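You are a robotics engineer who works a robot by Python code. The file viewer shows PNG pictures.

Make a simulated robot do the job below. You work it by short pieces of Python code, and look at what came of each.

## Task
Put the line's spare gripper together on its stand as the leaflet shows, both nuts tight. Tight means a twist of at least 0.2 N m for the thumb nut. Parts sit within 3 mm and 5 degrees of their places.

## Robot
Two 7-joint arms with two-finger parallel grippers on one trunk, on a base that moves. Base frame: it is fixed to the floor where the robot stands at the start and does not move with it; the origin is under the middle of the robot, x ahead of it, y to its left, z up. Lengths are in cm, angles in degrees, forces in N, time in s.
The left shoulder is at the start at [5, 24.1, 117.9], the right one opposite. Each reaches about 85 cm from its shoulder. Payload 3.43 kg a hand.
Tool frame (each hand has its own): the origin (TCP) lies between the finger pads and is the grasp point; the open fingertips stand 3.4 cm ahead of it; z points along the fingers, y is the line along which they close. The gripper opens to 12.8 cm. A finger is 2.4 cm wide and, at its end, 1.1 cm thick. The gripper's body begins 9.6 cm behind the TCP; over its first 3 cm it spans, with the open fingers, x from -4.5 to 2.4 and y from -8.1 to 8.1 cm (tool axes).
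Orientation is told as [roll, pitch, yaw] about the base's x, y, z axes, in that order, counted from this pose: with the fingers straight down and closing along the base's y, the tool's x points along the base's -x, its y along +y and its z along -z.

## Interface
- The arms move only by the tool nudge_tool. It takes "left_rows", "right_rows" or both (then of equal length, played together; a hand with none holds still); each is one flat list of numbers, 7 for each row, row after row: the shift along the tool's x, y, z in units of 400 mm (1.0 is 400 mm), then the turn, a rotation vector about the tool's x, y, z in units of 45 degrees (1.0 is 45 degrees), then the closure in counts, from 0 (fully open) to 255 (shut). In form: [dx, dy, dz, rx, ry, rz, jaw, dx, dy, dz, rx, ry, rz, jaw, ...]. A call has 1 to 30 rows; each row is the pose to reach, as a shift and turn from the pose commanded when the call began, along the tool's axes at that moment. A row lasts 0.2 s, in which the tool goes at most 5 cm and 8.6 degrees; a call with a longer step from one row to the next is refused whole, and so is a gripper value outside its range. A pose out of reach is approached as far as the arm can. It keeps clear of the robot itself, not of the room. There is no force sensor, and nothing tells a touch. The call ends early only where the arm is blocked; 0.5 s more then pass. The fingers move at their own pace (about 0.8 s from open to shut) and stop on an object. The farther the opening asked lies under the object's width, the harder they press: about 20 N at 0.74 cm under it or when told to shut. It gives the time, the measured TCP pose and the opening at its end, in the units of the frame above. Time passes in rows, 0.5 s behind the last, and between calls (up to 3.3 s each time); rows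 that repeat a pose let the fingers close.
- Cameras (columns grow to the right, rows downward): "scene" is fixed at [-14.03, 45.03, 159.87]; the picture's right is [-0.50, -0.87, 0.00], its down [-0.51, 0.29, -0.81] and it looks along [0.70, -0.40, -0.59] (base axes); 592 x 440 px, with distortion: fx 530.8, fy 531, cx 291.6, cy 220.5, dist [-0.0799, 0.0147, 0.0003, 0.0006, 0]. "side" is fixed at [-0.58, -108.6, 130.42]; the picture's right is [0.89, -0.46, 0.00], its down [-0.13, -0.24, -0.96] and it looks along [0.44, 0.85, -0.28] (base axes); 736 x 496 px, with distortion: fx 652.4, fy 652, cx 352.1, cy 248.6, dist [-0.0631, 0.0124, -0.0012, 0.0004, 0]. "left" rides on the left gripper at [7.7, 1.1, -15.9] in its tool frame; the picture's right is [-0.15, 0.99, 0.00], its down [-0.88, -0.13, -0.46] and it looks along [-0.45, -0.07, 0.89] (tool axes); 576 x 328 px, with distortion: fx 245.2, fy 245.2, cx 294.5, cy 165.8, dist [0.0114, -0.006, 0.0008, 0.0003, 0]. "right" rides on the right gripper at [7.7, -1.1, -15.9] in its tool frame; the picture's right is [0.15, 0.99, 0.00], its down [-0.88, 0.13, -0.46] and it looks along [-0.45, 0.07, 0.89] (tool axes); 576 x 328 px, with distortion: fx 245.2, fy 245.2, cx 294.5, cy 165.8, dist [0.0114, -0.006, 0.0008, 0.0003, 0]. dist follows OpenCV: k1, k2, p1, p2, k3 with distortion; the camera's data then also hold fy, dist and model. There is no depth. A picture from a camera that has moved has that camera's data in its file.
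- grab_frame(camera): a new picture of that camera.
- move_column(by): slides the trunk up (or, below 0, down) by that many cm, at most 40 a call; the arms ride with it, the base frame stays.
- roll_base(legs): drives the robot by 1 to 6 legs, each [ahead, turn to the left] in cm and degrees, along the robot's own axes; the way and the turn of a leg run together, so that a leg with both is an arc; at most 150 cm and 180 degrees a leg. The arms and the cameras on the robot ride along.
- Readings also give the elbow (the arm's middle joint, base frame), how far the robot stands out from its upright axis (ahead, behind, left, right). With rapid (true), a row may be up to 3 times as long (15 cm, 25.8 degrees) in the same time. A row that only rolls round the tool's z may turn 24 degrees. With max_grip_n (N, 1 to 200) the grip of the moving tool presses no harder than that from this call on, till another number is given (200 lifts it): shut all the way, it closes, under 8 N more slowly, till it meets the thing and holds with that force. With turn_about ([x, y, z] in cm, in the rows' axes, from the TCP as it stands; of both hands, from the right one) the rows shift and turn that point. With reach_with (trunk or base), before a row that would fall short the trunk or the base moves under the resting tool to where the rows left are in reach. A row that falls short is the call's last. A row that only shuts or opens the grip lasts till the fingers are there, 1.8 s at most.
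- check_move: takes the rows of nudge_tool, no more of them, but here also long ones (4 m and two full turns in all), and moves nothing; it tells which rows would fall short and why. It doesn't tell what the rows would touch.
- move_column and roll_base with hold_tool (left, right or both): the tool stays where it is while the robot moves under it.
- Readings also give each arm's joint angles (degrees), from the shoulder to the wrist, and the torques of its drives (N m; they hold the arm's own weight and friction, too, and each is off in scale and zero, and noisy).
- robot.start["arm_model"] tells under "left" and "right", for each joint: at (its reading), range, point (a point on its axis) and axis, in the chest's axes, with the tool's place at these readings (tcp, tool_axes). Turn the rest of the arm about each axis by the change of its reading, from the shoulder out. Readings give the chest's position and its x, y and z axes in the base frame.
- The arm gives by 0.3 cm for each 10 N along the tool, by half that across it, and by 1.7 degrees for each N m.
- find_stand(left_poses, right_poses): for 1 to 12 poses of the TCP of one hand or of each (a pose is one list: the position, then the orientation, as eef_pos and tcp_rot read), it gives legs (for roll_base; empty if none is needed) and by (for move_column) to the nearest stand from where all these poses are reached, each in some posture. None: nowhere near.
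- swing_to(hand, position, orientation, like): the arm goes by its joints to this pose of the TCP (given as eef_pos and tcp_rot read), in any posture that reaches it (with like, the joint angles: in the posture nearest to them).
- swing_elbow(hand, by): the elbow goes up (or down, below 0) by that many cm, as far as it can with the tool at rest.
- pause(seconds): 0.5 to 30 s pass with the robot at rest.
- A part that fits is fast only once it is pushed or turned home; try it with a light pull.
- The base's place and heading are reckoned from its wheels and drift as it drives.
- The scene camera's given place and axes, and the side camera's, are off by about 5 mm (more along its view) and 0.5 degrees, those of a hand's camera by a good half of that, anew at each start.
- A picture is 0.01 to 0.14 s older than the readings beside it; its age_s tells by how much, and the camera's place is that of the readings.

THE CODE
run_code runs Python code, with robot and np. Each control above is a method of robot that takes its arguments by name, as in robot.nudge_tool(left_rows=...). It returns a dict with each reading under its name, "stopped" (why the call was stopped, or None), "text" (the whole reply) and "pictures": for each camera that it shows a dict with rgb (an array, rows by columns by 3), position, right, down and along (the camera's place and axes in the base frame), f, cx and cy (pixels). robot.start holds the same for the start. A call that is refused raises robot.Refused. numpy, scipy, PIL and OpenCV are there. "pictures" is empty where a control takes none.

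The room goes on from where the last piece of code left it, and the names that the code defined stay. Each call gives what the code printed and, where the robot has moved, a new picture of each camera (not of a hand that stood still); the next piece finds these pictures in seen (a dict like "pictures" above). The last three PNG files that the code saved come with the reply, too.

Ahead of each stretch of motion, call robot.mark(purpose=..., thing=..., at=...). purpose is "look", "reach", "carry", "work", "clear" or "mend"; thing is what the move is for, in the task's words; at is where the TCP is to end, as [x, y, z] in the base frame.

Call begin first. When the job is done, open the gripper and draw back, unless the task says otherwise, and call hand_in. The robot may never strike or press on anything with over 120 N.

Request:
begin()

```text
The code runs in /workdir/runs/start0.
time: 0.0
left_eef_pos: [35.87, 46.36, 110.03]
left_tcp_rot: [0.0, 0.0, -0.1]
left_gripper_width: 12.79
left_joint angles: [-1.7, 108.0, 16.5, 102.6, -68.9, 99.7, -162.7]
left_joint torques: [7.08, 12.73, 4.18, -0.92, 0.05, -0.06, -0.05]
left_elbow: [7.18, 53.32, 127.73]
right_eef_pos: [30.3, -21.68, 108.4]
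right_tcp_rot: [0.1, 0.1, 0.0]
right_gripper_width: 12.8
right_joint angles: [-17.3, 134.2, 40.1, 130.7, -47.9, 74.1, -122.9]
right_joint torques: [9.85, 5.74, 3.18, -2.9, -0.04, -0.01, 0.01]
right_elbow: [13.18, -45.17, 138.86]
trunk travel left (down, up): [-35.0, 5.1]
robot x, y, heading: [0.1, 0.14, 0.0]
stands out: [40.4, 28.0, 60.0, 52.5]
chest position: [0.01, -0.12, 117.91]
chest axes: [[1.0, 0.0, 0.0], [0.0, 1.0, 0.0], [0.0, 0.0, 1.0]]
at 0 s; pictures: scene, right, left, side
```

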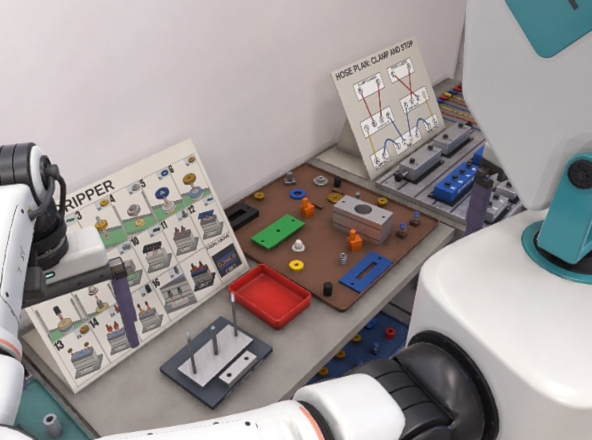

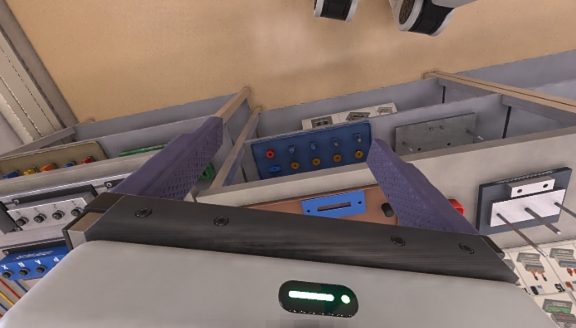

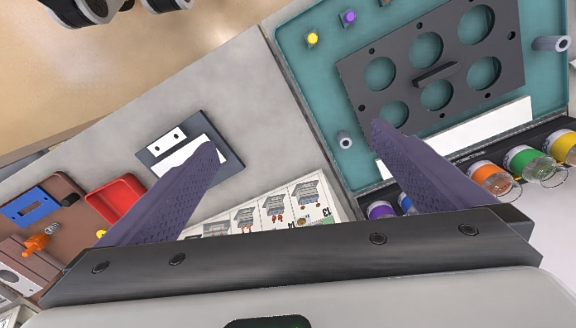

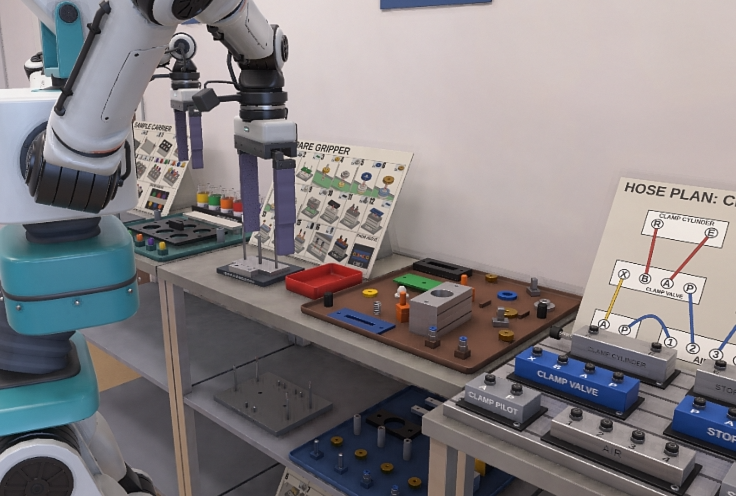

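```python
import numpy as np, cv2
from PIL import Image
print(robot.start.keys())
for k,v in robot.start['pictures'].items():
    print(k,{kk:(vv if kk!='rgb' else vv.shape) for kk,vv in v.items()})
print(robot.start['arm_model'])
def crop(p,box,s,name):
    im=p['rgb'] if isinstance(p,dict) else p
    x0,y0,x1,y1=box
    c=cv2.resize(im[y0:y1,x0:x1],None,fx=s,fy=s,interpolation=cv2.INTER_CUBIC)
    Image.fromarray(c).save(name)
P0=robot.start['pictures']
crop(P0['scene'],(10,130,270,400),4,'a.png')
crop(P0['scene'],(200,150,450,330),5,'b.png')
crop(P0['side'],(230,130,430,300),6,'c.png')
```

```text
dict_keys(['stopped', 'text', 'time', 'left_eef_pos', 'left_tcp_rot', 'left_gripper_width', 'left_joint angles', 'left_joint torques', 'left_elbow', 'right_eef_pos', 'right_tcp_rot', 'right_gripper_width', 'right_joint angles', 'right_joint torques', 'right_elbow', 'trunk travel left (down, up)', 'robot x, y, heading', 'stands out', 'chest position', 'chest axes', 'pictures', 'arm_model'])
scene {'position': array([-14.03,  45.03, 159.87]), 'right': array([-0.4966, -0.868 ,  0.    ]), 'down': array([-0.5149,  0.2946, -0.805 ]), 'along': array([ 0.6987, -0.3998, -0.5932]), 'f': 530.8, 'cx': 291.6, 'cy': 220.5, 'fy': 531.0, 'dist': array([-0.0799,  0.0147,  0.0003,  0.0006,  0.    ]), 'model': 'radial', 'age_s': 0.1, 'rgb': (440, 592, 3)}
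right {'position': array([ 22.6 , -22.9 , 124.32]), 'right': array([-1.452e-01,  9.894e-01,  8.000e-04]), 'down': array([0.8796, 0.1288, 0.4579]), 'along': array([ 0.4529,  0.0672, -0.889 ]), 'f': 245.2, 'cx': 294.5, 'cy': 165.8, 'fy': 245.2, 'dist': array([ 0.0114, -0.006 ,  0.0008,  0.0003,  0.    ]), 'model': 'radial', 'age_s': 0.035, 'rgb': (328, 576, 3)}
left {'position': array([ 28.15,  47.61, 126.07]), 'right': array([1.476e-01, 9.890e-01, 5.000e-04]), 'down': array([ 0.8807, -0.1316,  0.4549]), 'along': array([ 0.45  , -0.0667, -0.8905]), 'f': 245.2, 'cx': 294.5, 'cy': 165.8, 'fy': 245.2, 'dist': array([ 0.0114, -0.006 ,  0.0008,  0.0003,  0.    ]), 'model': 'radial', 'age_s': 0.028, 'rgb': (328, 576, 3)}
side {'position': array([  -0.58, -108.6 ,  130.42]), 'right': array([ 0.8877, -0.4603,  0.    ]), 'down': array([-0.1266, -0.2442, -0.9614]), 'along': array([ 0.4426,  0.8535, -0.275 ]), 'f': 652.4, 'cx': 352.1, 'cy': 248.6, 'fy': 652.0, 'dist': array([-0.0631,  0.0124, -0.0012,  0.0004,  0.    ]), 'model': 'radial', 'age_s': 0.067, 'rgb': (496, 736, 3)}
{'left': {'at': [-1.68, 108.02, 16.49, 102.59, -68.92, 99.71, -162.71], 'range': [[-66.0, 170.0], [-23.0, 147.0], [-147.0, 147.0], [2.0, 144.0], [-164.0, 164.0], [-115.0, 115.0], [-172.0, 172.0]], 'point': [[5.0, 17.68, 0.0], [5.0, 24.12, 0.0], [5.08, 32.96, 2.88], [7.21, 53.42, 10.07], [16.69, 52.42, 12.4], [35.89, 46.44, 15.84], [35.89, 46.45, 10.34]], 'axis': [[0.0, -1.0, 0.0], [0.9996, 0.0, -0.0293], [-0.0091, -0.9509, -0.3092], [0.2571, 0.2967, -0.9197], [-0.9411, 0.2931, -0.1685], [0.2973, 0.9548, 0.0], [0.0, -0.0001, 1.0]], 'slides': [False, False, False, False, False, False, False], 'tcp': [35.88, 46.45, -7.76], 'tool_axes': [[-1.0, 0.0001, 0.0], [0.0001, 1.0, 0.0001], [0.0, 0.0001, -1.0]]}, 'right': {'at':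 [-17.3, 134.23, 40.14, 130.7, -47.94, 74.11, -122.86], 'range': [[-66.0, 170.0], [-23.0, 147.0], [-147.0, 147.0], [2.0, 144.0], [-164.0, 164.0], [-115.0, 115.0], [-172.0, 172.0]], 'point': [[5.0, -17.67, 0.0], [5.0, -24.11, 0.0], [6.93, -30.78, 6.19], [13.16, -45.43, 21.07], [19.62, -38.17, 19.75], [30.28, -21.68, 14.2], [30.28, -21.68, 8.7]], 'axis': [[0.0, -1.0, 0.0], [-0.9548, 0.0, 0.2973], [0.2074, -0.7166, 0.666], [-0.4527, 0.5332, 0.7147], [0.5223, 0.8082, -0.2721], [-0.8398, 0.5429, 0.0004], [0.0006, 0.0016, -1.0]], 'slides': [False, False, False, False, False, False, False], 'tcp': [30.29, -21.65, -9.4], 'tool_axes': [[-1.0, 0.0004, -0.0006], [0.0004, 1.0, 0.0016], [0.0006, 0.0016, -1.0]]}}
at 0 s; pictures: a.png, b.png, c.png
```

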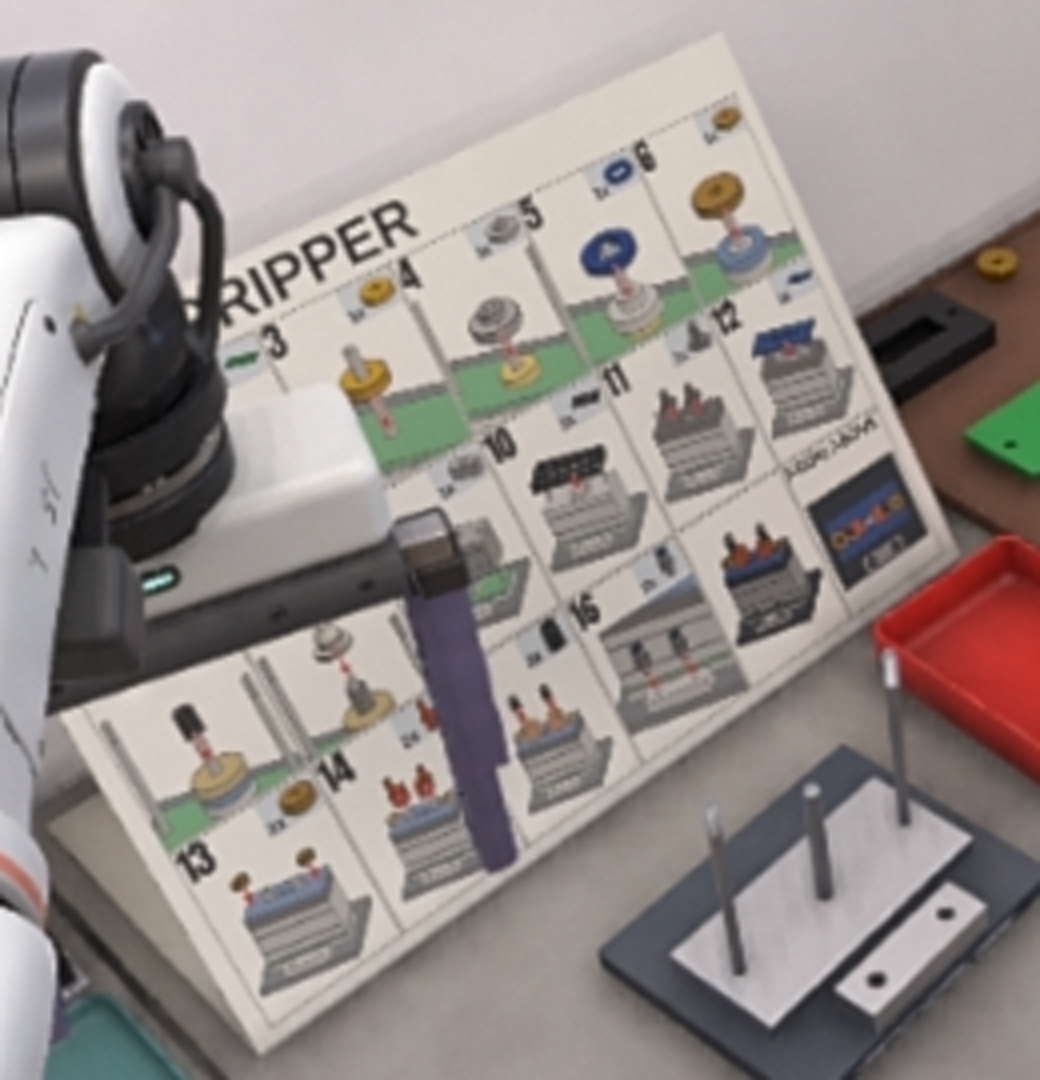

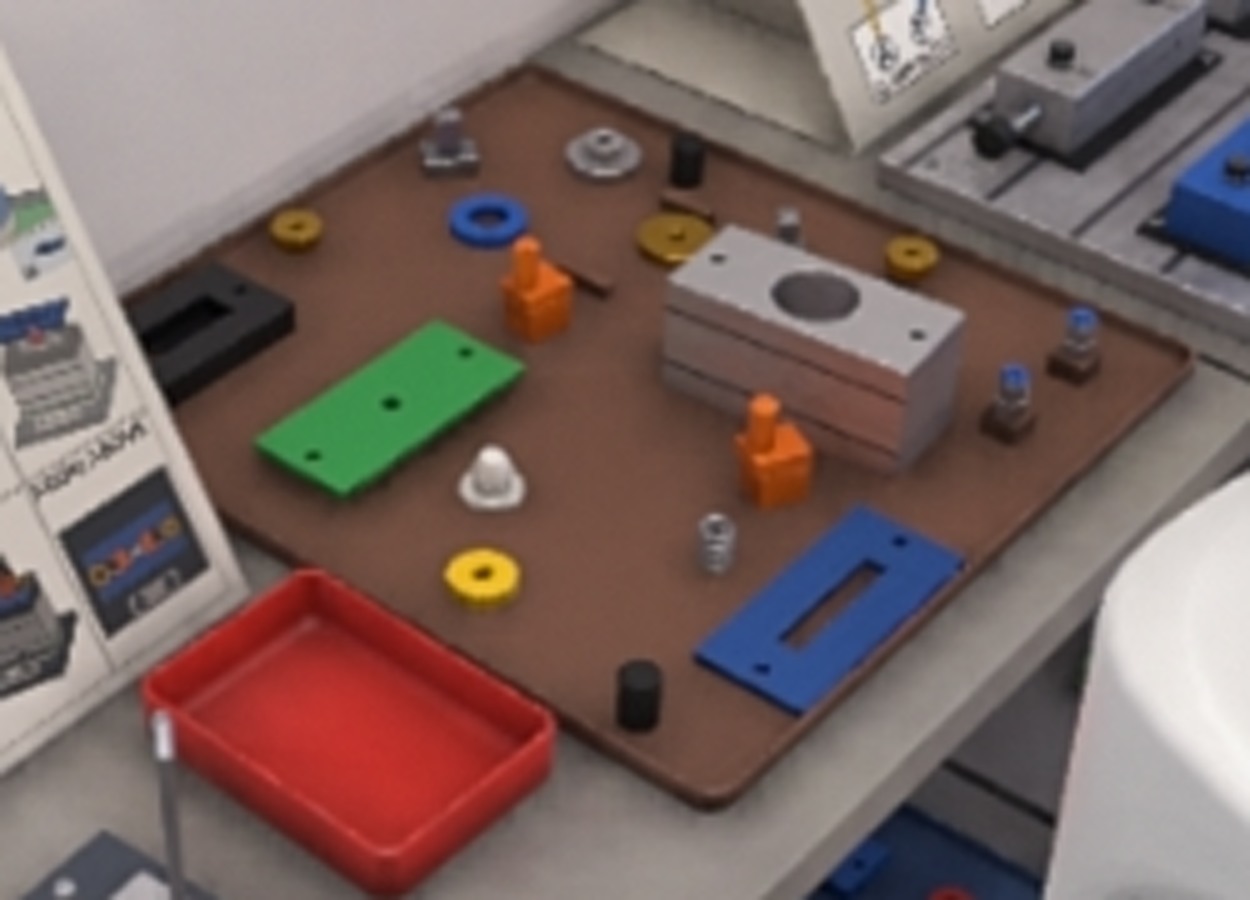

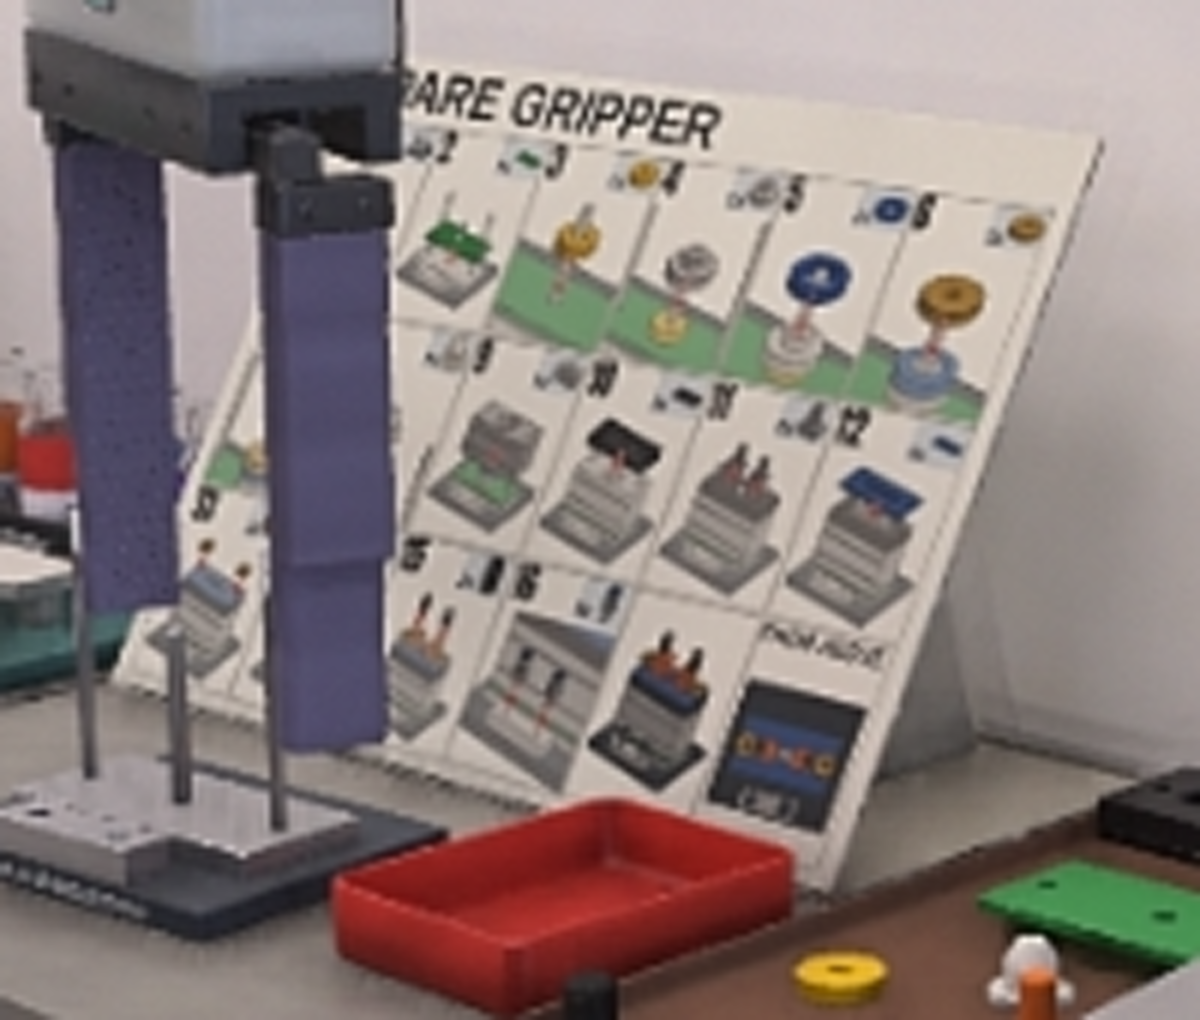

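```python
from scipy.spatial.transform import Rotation as Rot
from scipy.optimize import least_squares
def camR(p): 
    R=np.array([p['right'],p['down'],p['along']],float)
    U,S,Vt=np.linalg.svd(R); return U@Vt
def K(p): return np.array([[p['f'],0,p['cx']],[0,p.get('fy',p['f']),p['cy']],[0,0,1.]])
def proj(p,X):
    X=np.atleast_2d(np.array(X,float))
    Xc=(X-p['position'])@camR(p).T
    uv,_=cv2.projectPoints(Xc,np.zeros(3),np.zeros(3),K(p),np.array(p['dist'],float))
    return uv[:,0,:]
def ray(p,uv):
    n=cv2.undistortPoints(np.array([[uv]],float),K(p),np.array(p['dist'],float))[0,0]
    d=camR(p).T@np.array([n[0],n[1],1.]); return d/np.linalg.norm(d)
def onz(p,uv,z):
    d=ray(p,uv); o=np.array(p['position'],float); return o+d*(z-o[2])/d[2]
def tri(*obs):
    A=np.zeros((3,3));b=np.zeros(3)
    for p,uv in obs:
        d=ray(p,uv);M=np.eye(3)-np.outer(d,d);A+=M;b+=M@p['position']
    X=np.linalg.solve(A,b)
    return X,[np.round(proj(p,X)[0]-uv,1) for p,uv in obs]
np.set_printoptions(precision=2,suppress=True,linewidth=150)
def crop(p,box,s,name,grid=0):
    im=p['rgb'] if isinstance(p,dict) else p
    x0,y0,x1,y1=[int(v) for v in box]
    x0=max(x0,0);y0=max(y0,0)
    c=cv2.resize(im[y0:y1,x0:x1],None,fx=s,fy=s,interpolation=cv2.INTER_CUBIC).copy()
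    if grid:
        for x in range(-(-x0//grid)*grid,x1,grid):
            X=int((x-x0+0.5)*s); cv2.line(c,(X,0),(X,10),(0,255,255),1); cv2.putText(c,str(x),(X+2,22),0,0.4,(0,255,255),1)
            for y in range(-(-y0//grid)*grid,y1,grid):
                cv2.drawMarker(c,(X,int((y-y0+0.5)*s)),(0,255,255),cv2.MARKER_CROSS,5,1)
        for y in range(-(-y0//grid)*grid,y1,grid):
            Y=int((y-y0+0.5)*s); cv2.line(c,(0,Y),(10,Y),(0,255,255),1); cv2.putText(c,str(y),(12,Y+4),0,0.4,(0,255,255),1)
    if name: Image.fromarray(c).save(name)
    return c
crop(P0['side'],(290,245,590,385),5,'a.png',20)
crop(P0['scene'],(150,280,290,420),7,'b.png',10)
crop(P0['side'],(205,200,335,300),8,'c.png',10)
```

```text
at 0 s; pictures: a.png, b.png, c.png
```

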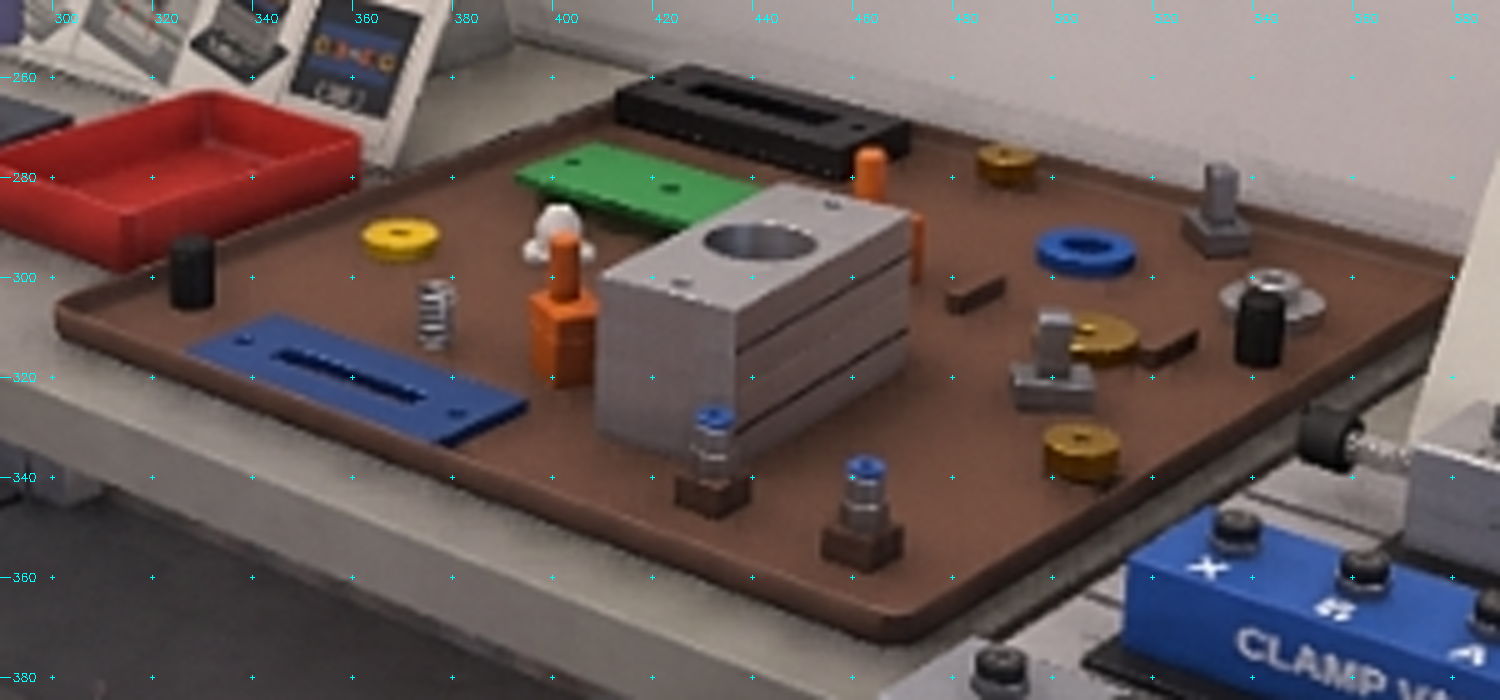

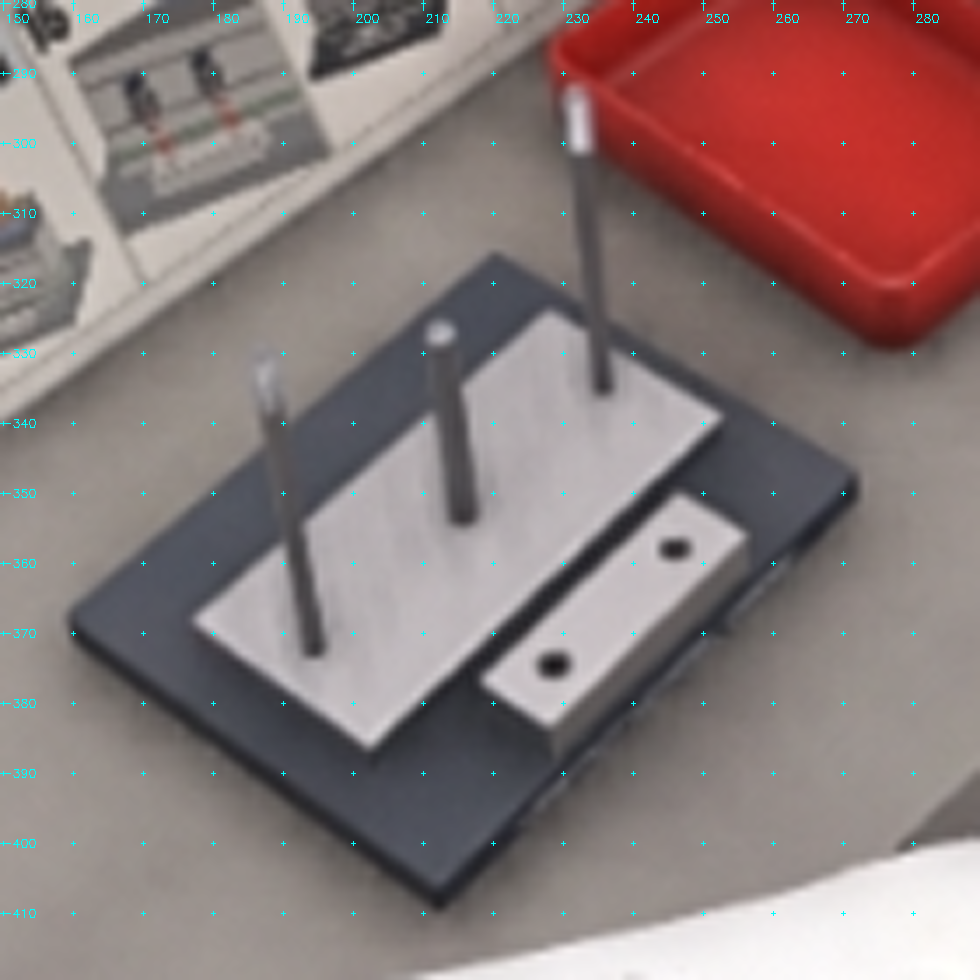

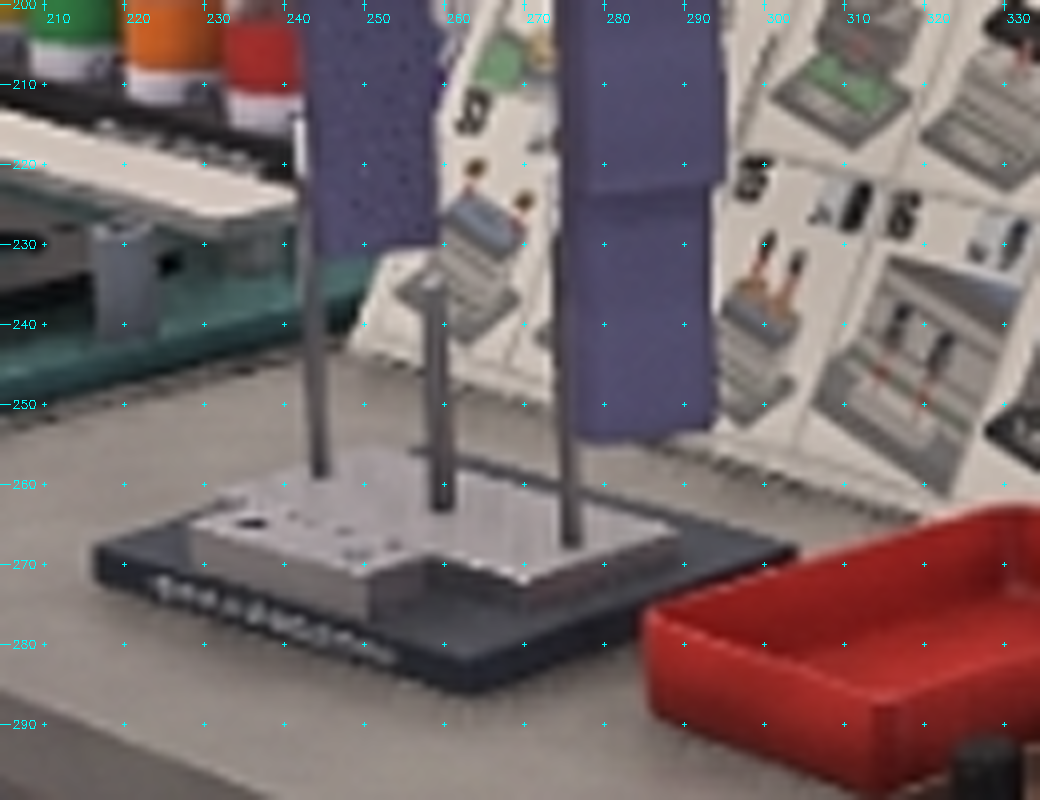

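```python
sc,sd=P0['scene'],P0['side']
def b(x,y): return (200+x/5-0.5,150+y/5-0.5)
def a(x,y): return (290+x/5-0.5,245+y/5-0.5)
pts={'rodL base':((194.3,372.5),(244.5,258.8)),'rodC base':((215.7,353.8),(259.7,263.2)),'rodR base':((235.7,335.3),(276,267.7)),
'rodC top':((212.4,326.8),(258.7,235)),'rodL top':((187,330.5),(242,214)),
'stand FL':((212.3,407),(216.2,268)),'stand FR':((272,348),(263,281.5)),'stand BR':((220.3,315.7),(304,267.8)),
'port L':((228.6,374.4),(236,264.8)),'port R':((246,357.8),(249,268.6)),
'yellow':(b(483,572),a(400,233)),'green c':(b(391,403),a(670,188)),'green L':(b(313,456),a(572,162)),
'blue ring':(b(488,215),a(1086,245)),'nut1':(b(296,225),a(1006,152)),'nut2':(b(911,253),a(1081,437)),
'body h1':(b(717,258),a(832,204)),'body h2':(b(917,335),a(681,283)),'bore':(b(816,295),a(760,241)),
'cover hL':(b(762,667),a(243,341)),'cover hR':(b(899,541),a(457,413)),'blk hR':(b(240,289),a(856,127)),
'cap1 top':(b(640,672),a(191,240)),'cap2 top':(b(688,143),a(1260,296)),'fit1':(b(1015,373),a(714,413)),'fit2':(b(1082,316),a(865,464)),
'orange1 top':(b(764,402),a(565,237)),'orange2 top':(b(527,243),a(871,152)),'jaw1 top':(b(449,114),a(1221,167)),'jaw2 top':(b(789,212),a(1054,316)),
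'piston':(b(603,140),a(1275,275)),'brass':(b(678,235),a(1083,330)),'spring':(b(716,521),a(435,286)),'cone':(b(491,452),a(559,208)),
}
T={}
for k,(u,v) in pts.items():
    X,e=tri((sc,u),(sd,v));T[k]=X;print(k,X,e)
```

```text
rodL base [43.54 31.26 86.37] [array([-0.6, -2. ]), array([-1.1,  1. ])]
rodC base [45.53 26.45 86.33] [array([-0.7, -2. ]), array([-1.2,  1.1])]
rodR base [47.63 21.58 86.34] [array([-0.6, -1.8]), array([-1.1,  1.1])]
rodC top [45.61 26.34 93.02] [array([-0.5, -1.6]), array([-0.9,  0.9])]
rodL top [43.44 31.23 97.01] [array([-0.7, -2.3]), array([-1.1,  1.2])]
stand FL [36.63 31.06 85.19] [array([-0.8, -2.3]), array([-1.3,  1.1])]
stand FR [42.72 16.81 85.26] [array([-0.8, -2.4]), array([-1.6,  1.4])]
stand BR [54.44 21.72 85.28] [array([-0.5, -1.7]), array([-1. ,  1.1])]
port L [39.99 26.45 86.79] [array([-0.6, -1.9]), array([-1.1,  1. ])]
port R [41.67 22.37 86.82] [array([-0.6, -1.7]), array([-1. ,  0.9])]
yellow [60.3   1.48 85.18] [array([-0.4, -1.3]), array([-0.9,  1.1])]
green c [72.12 -0.48 85.78] [array([-0.3, -1.5]), array([-1. ,  1.3])]
green L [70.37  4.45 85.78] [array([-0.3, -1.3]), array([-0.9,  1.1])]
blue ring [ 84.24 -12.75  85.16] [array([-0.2, -1.2]), array([-0.9,  1.2])]
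nut1 [87.56 -3.42 85.82] [array([-0.3, -1.5]), array([-1. ,  1.5])]
nut2 [ 70.17 -29.01  85.69] [array([-0.3, -1.4]), array([-1.2,  1.7])]
body h1 [ 68.86 -16.09  90.45] [array([-0.3, -1.2]), array([-0.9,  1.3])]
body h2 [ 59.31 -20.41  90.45] [array([-0.3, -1.2]), array([-1. ,  1.2])]
bore [ 64.09 -18.29  90.5 ] [array([-0.3, -1.3]), array([-1. ,  1.3])]
cover hL [49.65 -5.64 84.92] [array([-0.4, -1.1]), array([-0.9,  1. ])]
cover hR [ 53.28 -15.45  84.93] [array([-0.4, -1.2]), array([-1. ,  1.2])]
blk hR [83.37  1.75 86.15] [array([-0.3, -1.4]), array([-0.9,  1.3])]
cap1 top [50.19  0.12 86.97] [array([-0.5, -1.5]), array([-1.1,  1.2])]
cap2 top [ 82.84 -24.02  86.89] [array([-0.3, -1.5]), array([-1.2,  1.8])]
fit1 [ 57.63 -25.09  87.67] [array([-0.3, -1.1]), array([-1. ,  1.2])]
fit2 [ 59.62 -30.79  87.63] [array([-0.3, -1.1]), array([-1. ,  1.3])]
orange1 top [ 59.61 -12.34  89.54] [array([-0.3, -1.2]), array([-0.9,  1.1])]
orange2 top [75.44 -9.73 89.59] [array([-0.2, -1.3]), array([-0.9,  1.3])]
jaw1 top [ 90.17 -13.83  87.83] [array([-0.2, -1.4]), array([-1. ,  1.5])]
jaw2 top [ 73.36 -23.67  87.87] [array([-0.2, -0.8]), array([-0.6,  0.9])]
piston [ 86.44 -21.06  86.09] [array([-0.3, -1.6]), array([-1.3,  1.9])]
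brass [ 77.81 -20.16  85.21] [array([-0.2, -1.2]), array([-1. ,  1.3])]
spring [56.63 -7.97 86.7 ] [array([-0.3, -1. ]), array([-0.8,  0.9])]
cone [65.73 -2.1  86.53] [array([-0.3, -1. ]), array([-0.7,  0.9])]
at 0 s; pictures: none, as the robot has not moved
```

```python
crop(P0['right'],(0,0,576,328),2.5,'a.png',40)
crop(P0['left'],(0,0,576,328),2.5,'b.png',40)
crop(P0['side'],(0,0,736,496),2,'c.png',40)
```

```text
at 0 s; pictures: a.png, b.png, c.png
```

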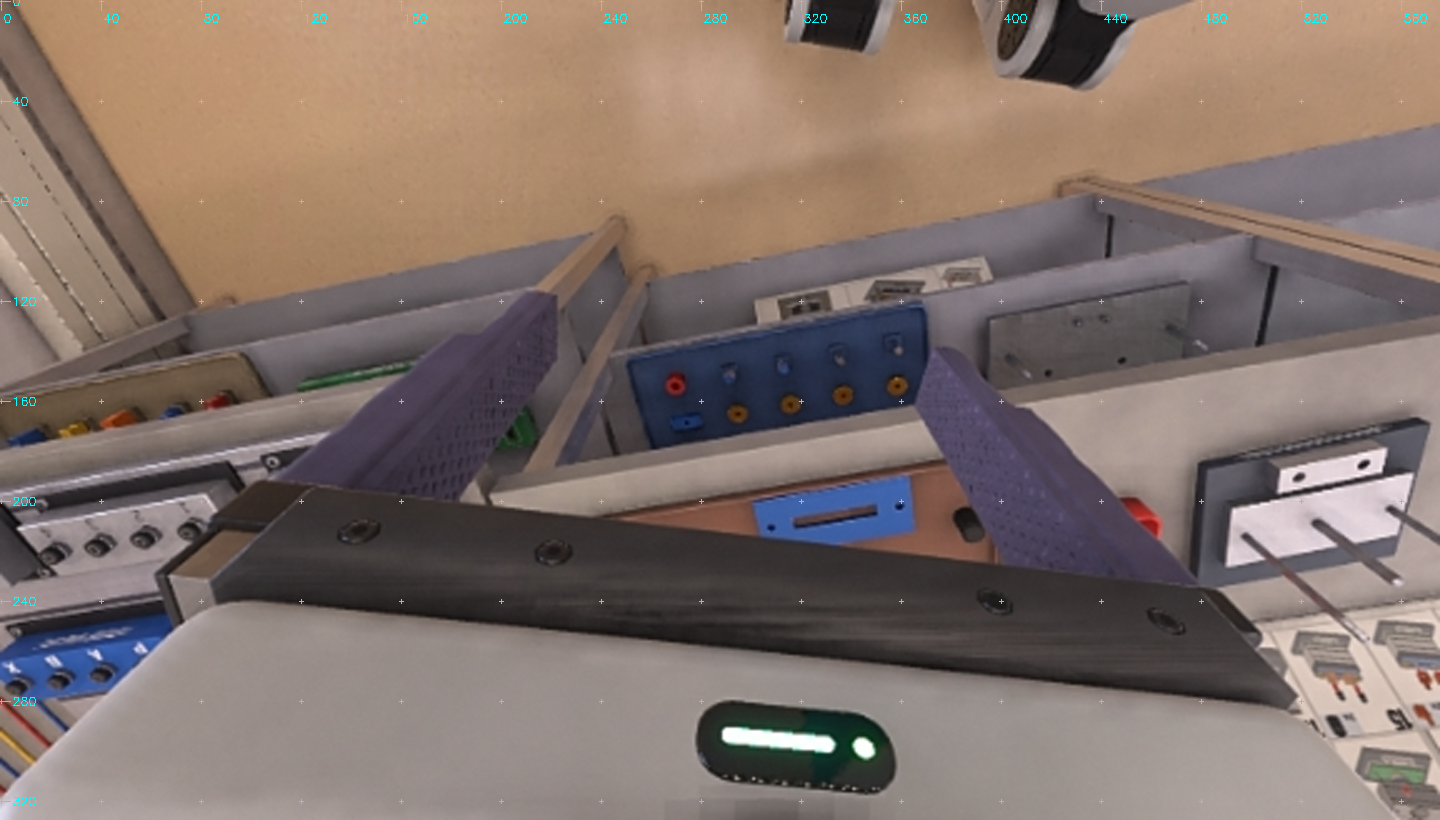

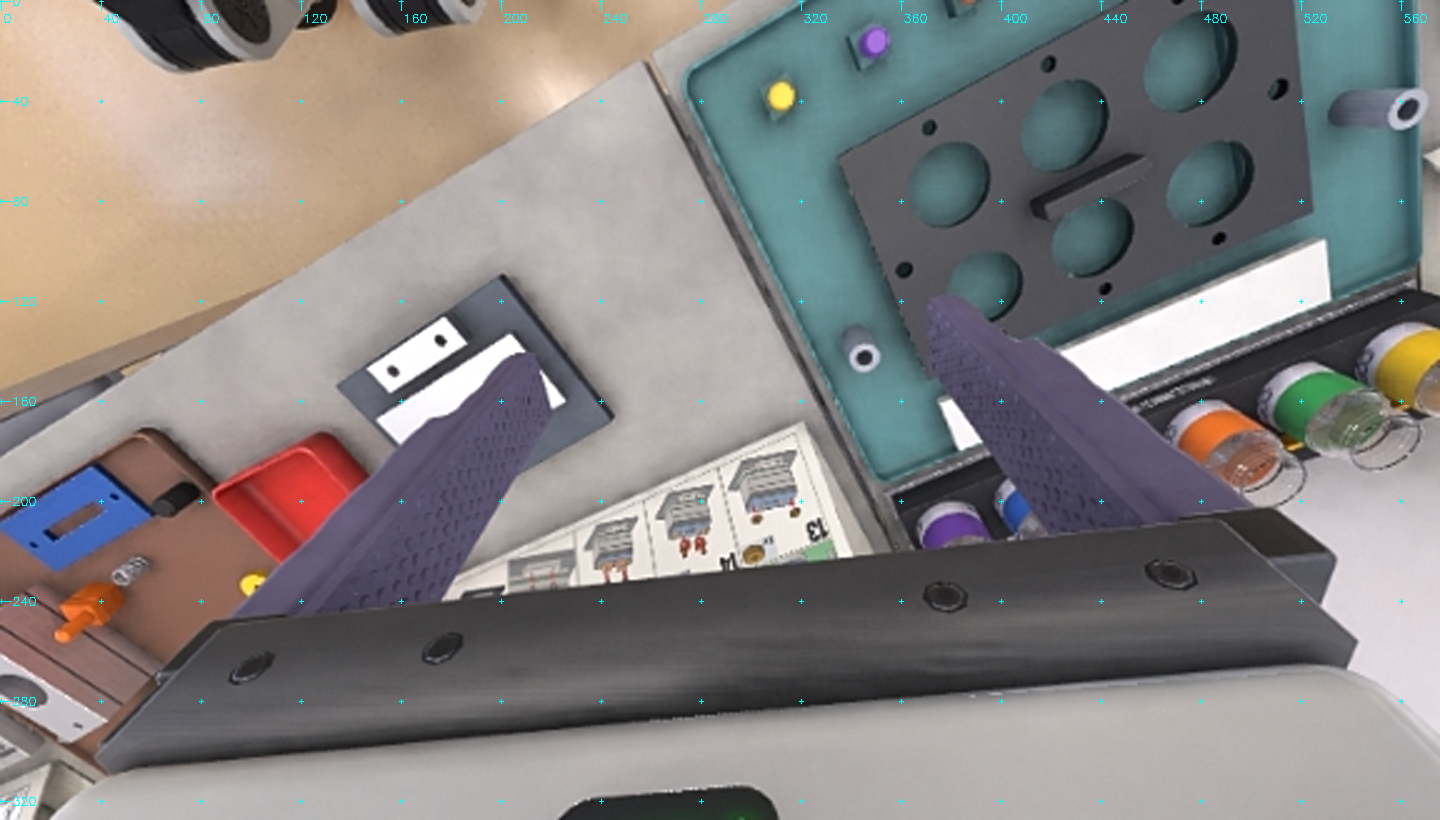

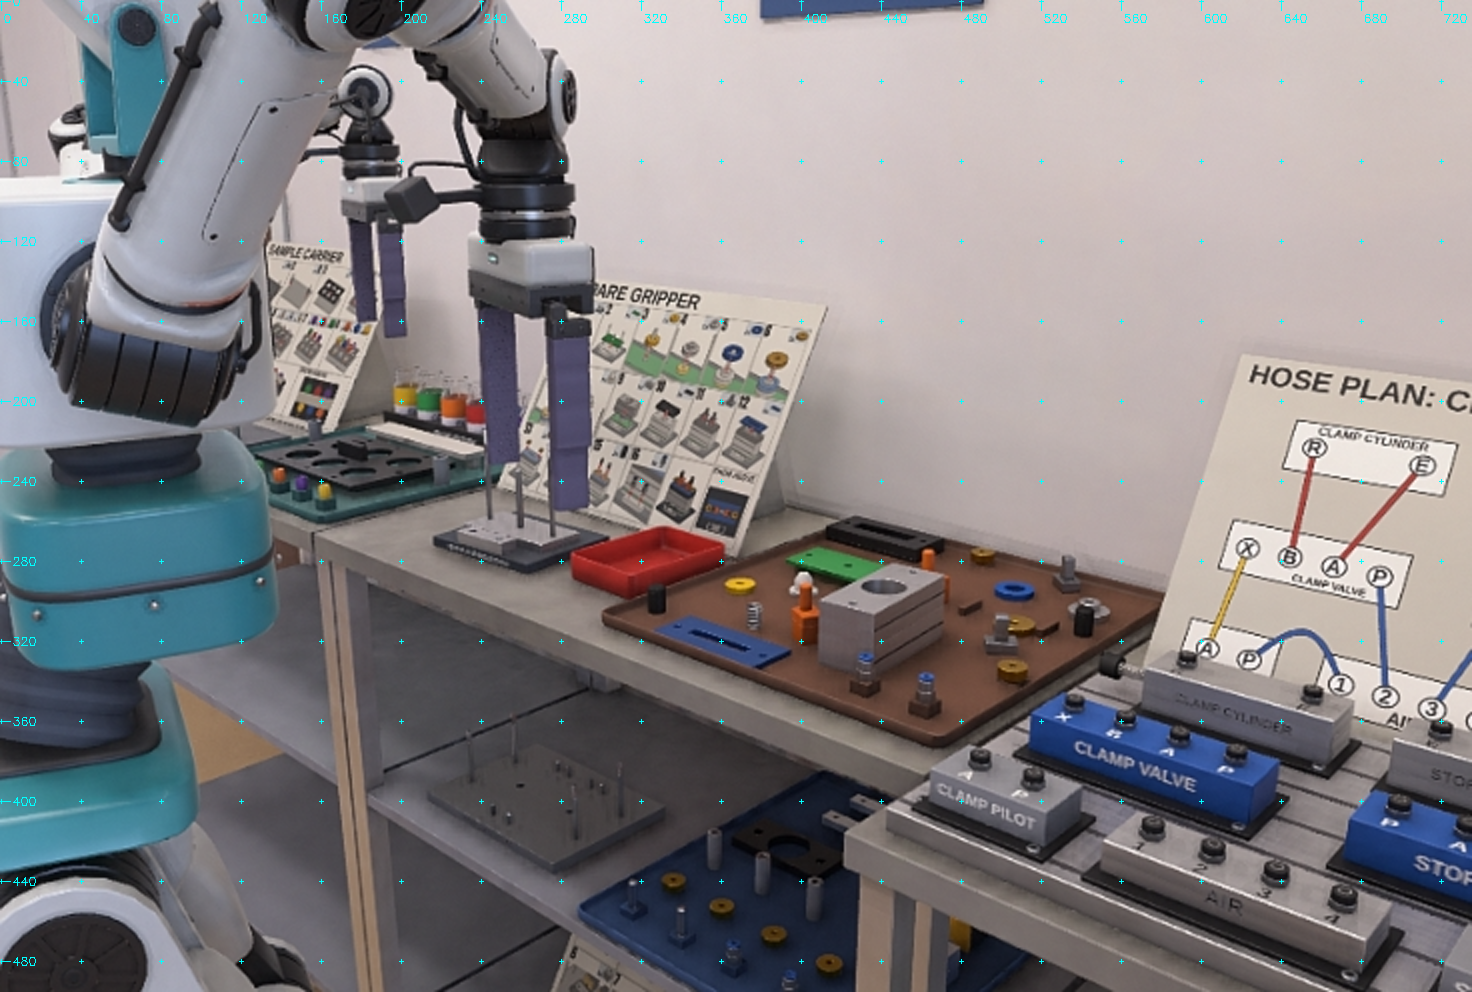

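```python
L0,R0=P0['left'],P0['right']
n_=np.array([0.921,0.389,0]);u_=np.array([-0.389,0.921,0])
def nu(X): X=np.array(X); return np.array([X@n_,X@u_,X[2]])
print('legs', tri((R0,(335,20)),(L0,(80,27))), tri((R0,(420,32)),(L0,(165,13))))
for uv in [(335,20),(420,32)]: print([onz(R0,uv,z) for z in (0,10,30,50)])
for uv in [(80,27),(165,13)]: print([onz(L0,uv,z) for z in (0,10,30,50)])
for uv in [(257,24),(120,108),(0,183)]: X=onz(L0,uv,84.4);print('edge L',X,nu(X))
for uv in [(165,270),(420,390)]: X=onz(sd,uv,84.4);print('edge S',X,nu(X))
for uv in [(422,412),(560,470)]: X=onz(sd,uv,84.4);print('right bench',X,nu(X))
for uv in [(247,88),(258,107),(432,72)]: X=onz(R0,uv,0);print('feet',X,nu(X))
# leaflet corners
for k,u,v in [('TR',(190.5,138),(413.3,152.5)),('BR',(250,268),(368.5,278.5)),('BL',(75,393),(247.5,243))]:
    X,e=tri((sc,u),(sd,v));print(k,X,nu(X),e)
for k,X in T.items(): print(k,nu(X))
```

```text
legs (array([ 16.03, -12.43,  45.43]), [array([ 0.3, -1. ]), array([0.5, 1. ])]) (array([15.77, 12.37, 44.25]), [array([-0.3,  0.7]), array([-0.2, -0.7])])
[array([12.65, -6.44,  0.  ]), array([13.45, -7.76, 10.  ]), array([ 15.05, -10.41,  30.  ]), array([ 16.65, -13.06,  50.  ])]
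[array([11.72, 31.89,  0.  ]), array([12.59, 27.48, 10.  ]), array([14.34, 18.67, 30.  ]), array([16.09,  9.85, 50.  ])]
[array([  8.82, -46.24,   0.  ]), array([ 10.35, -38.8 ,  10.  ]), array([ 13.42, -23.91,  30.  ]), array([16.48, -9.02, 50.  ])]
[array([ 9.35, -6.7 , -0.  ]), array([10.84, -2.4 , 10.  ]), array([13.82,  6.22, 30.  ]), array([16.8 , 14.84, 50.  ])]
edge L [25.23 42.49 84.4 ] [39.76 29.32 84.4 ]
edge L [33.92 16.83 84.4 ] [37.78  2.3  84.4 ]
edge L [ 44.33 -13.46  84.4 ] [ 35.59 -29.64  84.4 ]
edge S [26.77 38.09 84.4 ] [39.47 24.67 84.4 ]
edge S [ 47.65 -37.15  84.4 ] [ 29.44 -52.75  84.4 ]
right bench [ 44.46 -42.56  84.4 ] [ 24.39 -56.49  84.4 ]
right bench [ 51.46 -61.5   84.4 ] [ 23.47 -76.66  84.4 ]
feet [ 46.89 -42.75   0.  ] [ 26.55 -57.62   0.  ]
feet [ 55.41 -36.7    0.  ] [ 36.76 -55.36   0.  ]
feet [26.83 43.83  0.  ] [41.77 29.93  0.  ]
TR [ 78.95  15.29 110.59] [ 78.66 -16.63 110.59] [array([-0.2, -1.9]), array([-0.8,  1.6])]
BR [64.86 10.28 84.49] [ 63.73 -15.76  84.49] [array([-0.4, -1.7]), array([-1.1,  1.3])]
BL [50.65 50.3  84.62] [66.21 26.62 84.62] [array([-0.5, -1.8]), array([-0.8,  0.8])]
rodL base [52.26 11.85 86.37]
rodC base [52.23  6.65 86.33]
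rodR base [52.27  1.35 86.34]
rodC top [52.26  6.52 93.02]
rodL top [52.16 11.86 97.01]
stand FL [45.82 14.35 85.19]
stand FR [45.88 -1.14 85.26]
stand BR [58.59 -1.17 85.28]
port L [47.12  8.8  86.79]
port R [47.08  4.4  86.82]
yellow [ 56.11 -22.1   85.18]
green c [ 66.24 -28.5   85.78]
green L [ 66.55 -23.28  85.78]
blue ring [ 72.62 -44.51  85.16]
nut1 [ 79.31 -37.21  85.82]
nut2 [ 53.34 -54.01  85.69]
body h1 [ 57.16 -41.61  90.45]
body h2 [ 46.69 -41.87  90.45]
bore [ 51.91 -41.78  90.5 ]
cover hL [ 43.54 -24.51  84.92]
cover hR [ 43.06 -34.96  84.93]
blk hR [ 77.46 -30.82  86.15]
cap1 top [ 46.28 -19.42  86.97]
cap2 top [ 66.95 -54.35  86.89]
fit1 [ 43.32 -45.53  87.67]
fit2 [ 42.93 -51.55  87.63]
orange1 top [ 50.1  -34.55  89.54]
orange2 top [ 65.69 -38.31  89.59]
jaw1 top [ 77.67 -47.81  87.83]
jaw2 top [ 58.36 -50.33  87.87]
piston [ 71.42 -53.02  86.09]
brass [ 63.82 -48.84  85.21]
spring [ 49.05 -29.37  86.7 ]
cone [ 59.72 -27.51  86.53]
at 0 s; pictures: none, as the robot has not moved
```

```python
AM=robot.start['arm_model']
def fk(hand,q,full=False):
    m=AM[hand];R=np.eye(3);t=np.zeros(3);ps=[];ax=[]
    for i in range(7):
        a=np.array(m['axis'][i]);a=a/np.linalg.norm(a);p=np.array(m['point'][i])
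        ps.append(R@p+t);ax.append(R@a)
        Ri=Rot.from_rotvec(a*np.radians(q[i]-m['at'][i])).as_matrix()
        t=t+R@(p-Ri@p);R=R@Ri
    A=np.array(m['tool_axes']).T
    U,S,Vt=np.linalg.svd(A);A=U@Vt
    if full: return R@np.array(m['tcp'])+t,R@A,np.array(ps),np.array(ax)
    return R@np.array(m['tcp'])+t,R@A
RB=np.diag([-1.,1,-1])
def rpy2R(r): return Rot.from_euler('xyz',r,degrees=True).as_matrix()@RB
def R2rpy(R): return Rot.from_matrix(R@RB.T).as_euler('xyz',degrees=True)
for q4 in (2,10,20,30,40,60,100,120,130,140,144):
    q=list(AM['right']['at']);q[3]=q4
    p,R,ps,ax=fk('right',q,True);print(q4,np.linalg.norm(ps[5]-ps[1]))
print(fk('right',[0]*7,True))
# wall
for uv in [(230,200),(300,160)]: X=onz(sc,uv,84.4);print('wall',X,X@[.946,.323,0])
for uv in [(395,253),(480,272),(570,293)]: X=onz(sd,uv,84.4);print('wall',X,X@[.946,.323,0])
def POSE(x,y,z,yaw): return [x,y,z,0,0,yaw]
ps=[POSE(87.56,-3.42,88.3,110),POSE(90.17,-13.83,89,110),POSE(81.5,6.7,88.3,110),POSE(51.5,-10.5,88.3,110),POSE(59.6,-30.8,89,110),POSE(45.5,26.4,90,113),POSE(45.5,26.4,105,113),POSE(86.4,-21,88.3,110)]
r=robot.find_stand(right_poses=ps);print(r['text'])
```

```text
2 61.067440752994216
10 61.12367418120234
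20 60.77541790902122
30 59.9647492525548
40 58.69784306576514
60 54.83732361724188
100 42.28791445006588
120 33.981187503247526
130 29.424522356526914
140 24.645051025292894
144 22.679133396802303
(array([  5.01, -24.1 , -84.61]), array([[-1.,  0.,  0.],
       [ 0.,  1.,  0.],
       [-0.,  0., -1.]]), array([[  5.  , -17.67,   0.  ],
       [  5.  , -24.11,   0.  ],
       [  5.  , -24.1 ,  -9.3 ],
       [  7.  , -24.11, -31.  ],
       [  5.  , -24.11, -40.6 ],
       [  5.  , -24.1 , -61.01],
       [  5.01, -24.1 , -66.51]]), array([[ 0., -1.,  0.],
       [-1.,  0., -0.],
       [ 0.,  0., -1.],
       [-0., -1., -0.],
       [-0.,  0., -1.],
       [-0., -1., -0.],
       [ 0.,  0., -1.]]))
wall [90.21  3.37 84.4 ] 86.42279770581635
wall [ 98.8  -22.27  84.4 ] 86.26986807032243
wall [81.17 25.7  84.4 ] 85.08822465234769
wall [90.44  3.49 84.4 ] 86.68266617673304
wall [ 98.24 -16.61  84.4 ] 87.57170969837863
legs: None
by: None
at 0 s; pictures: scene, side
```

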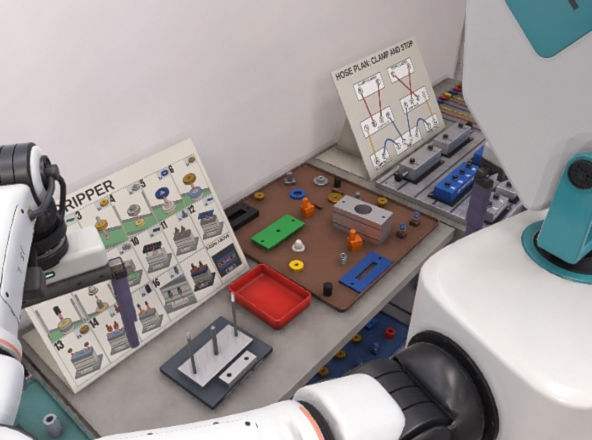

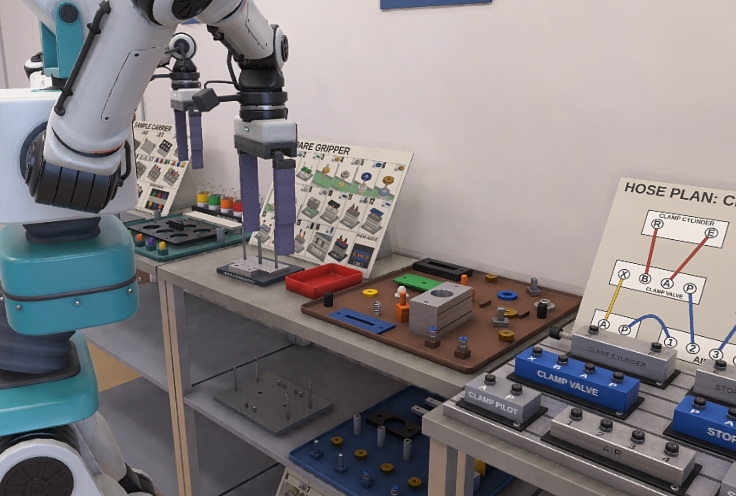

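```python
nb=np.array([np.cos(np.radians(18.85)),np.sin(np.radians(18.85)),0]);ub=np.array([-nb[1],nb[0],0])
def bn(X): X=np.array(X); return np.array([X@nb,X@ub,X[2]])
for k,uv in [('a',(177,368)),('b',(202.3,386.5)),('c',(252.7,339)),('d',(228,323.7))]:
    print(k,nu(onz(sc,uv,86.35)))
def enh(c):
    g=c.astype(float);lo,hi=np.percentile(g,(35,99));return np.clip((g-lo)/(hi-lo)*255,0,255).astype(np.uint8)
fr=[robot.grab_frame(camera='scene')['pictures']['scene']['rgb'].astype(float) for i in range(8)]
scA=np.mean(fr,0).astype(np.uint8)
fr=[robot.grab_frame(camera='side')['pictures']['side']['rgb'].astype(float) for i in range(8)]
sdA=np.mean(fr,0).astype(np.uint8)
Image.fromarray(enh(crop(scA,(100,0,500,260),3.5,None,20))).save('a.png')
Image.fromarray(enh(crop(sdA,(340,120,660,340),4,None,20))).save('b.png')
crop(sdA,(180,70,320,270),6,'c.png',10)
```

```text
a [54.91 13.23 86.35]
b [48.81 13.27 86.35]
c [48.87  0.4  86.35]
d [54.91  0.39 86.35]
at 0 s; pictures: a.png, b.png, c.png
```

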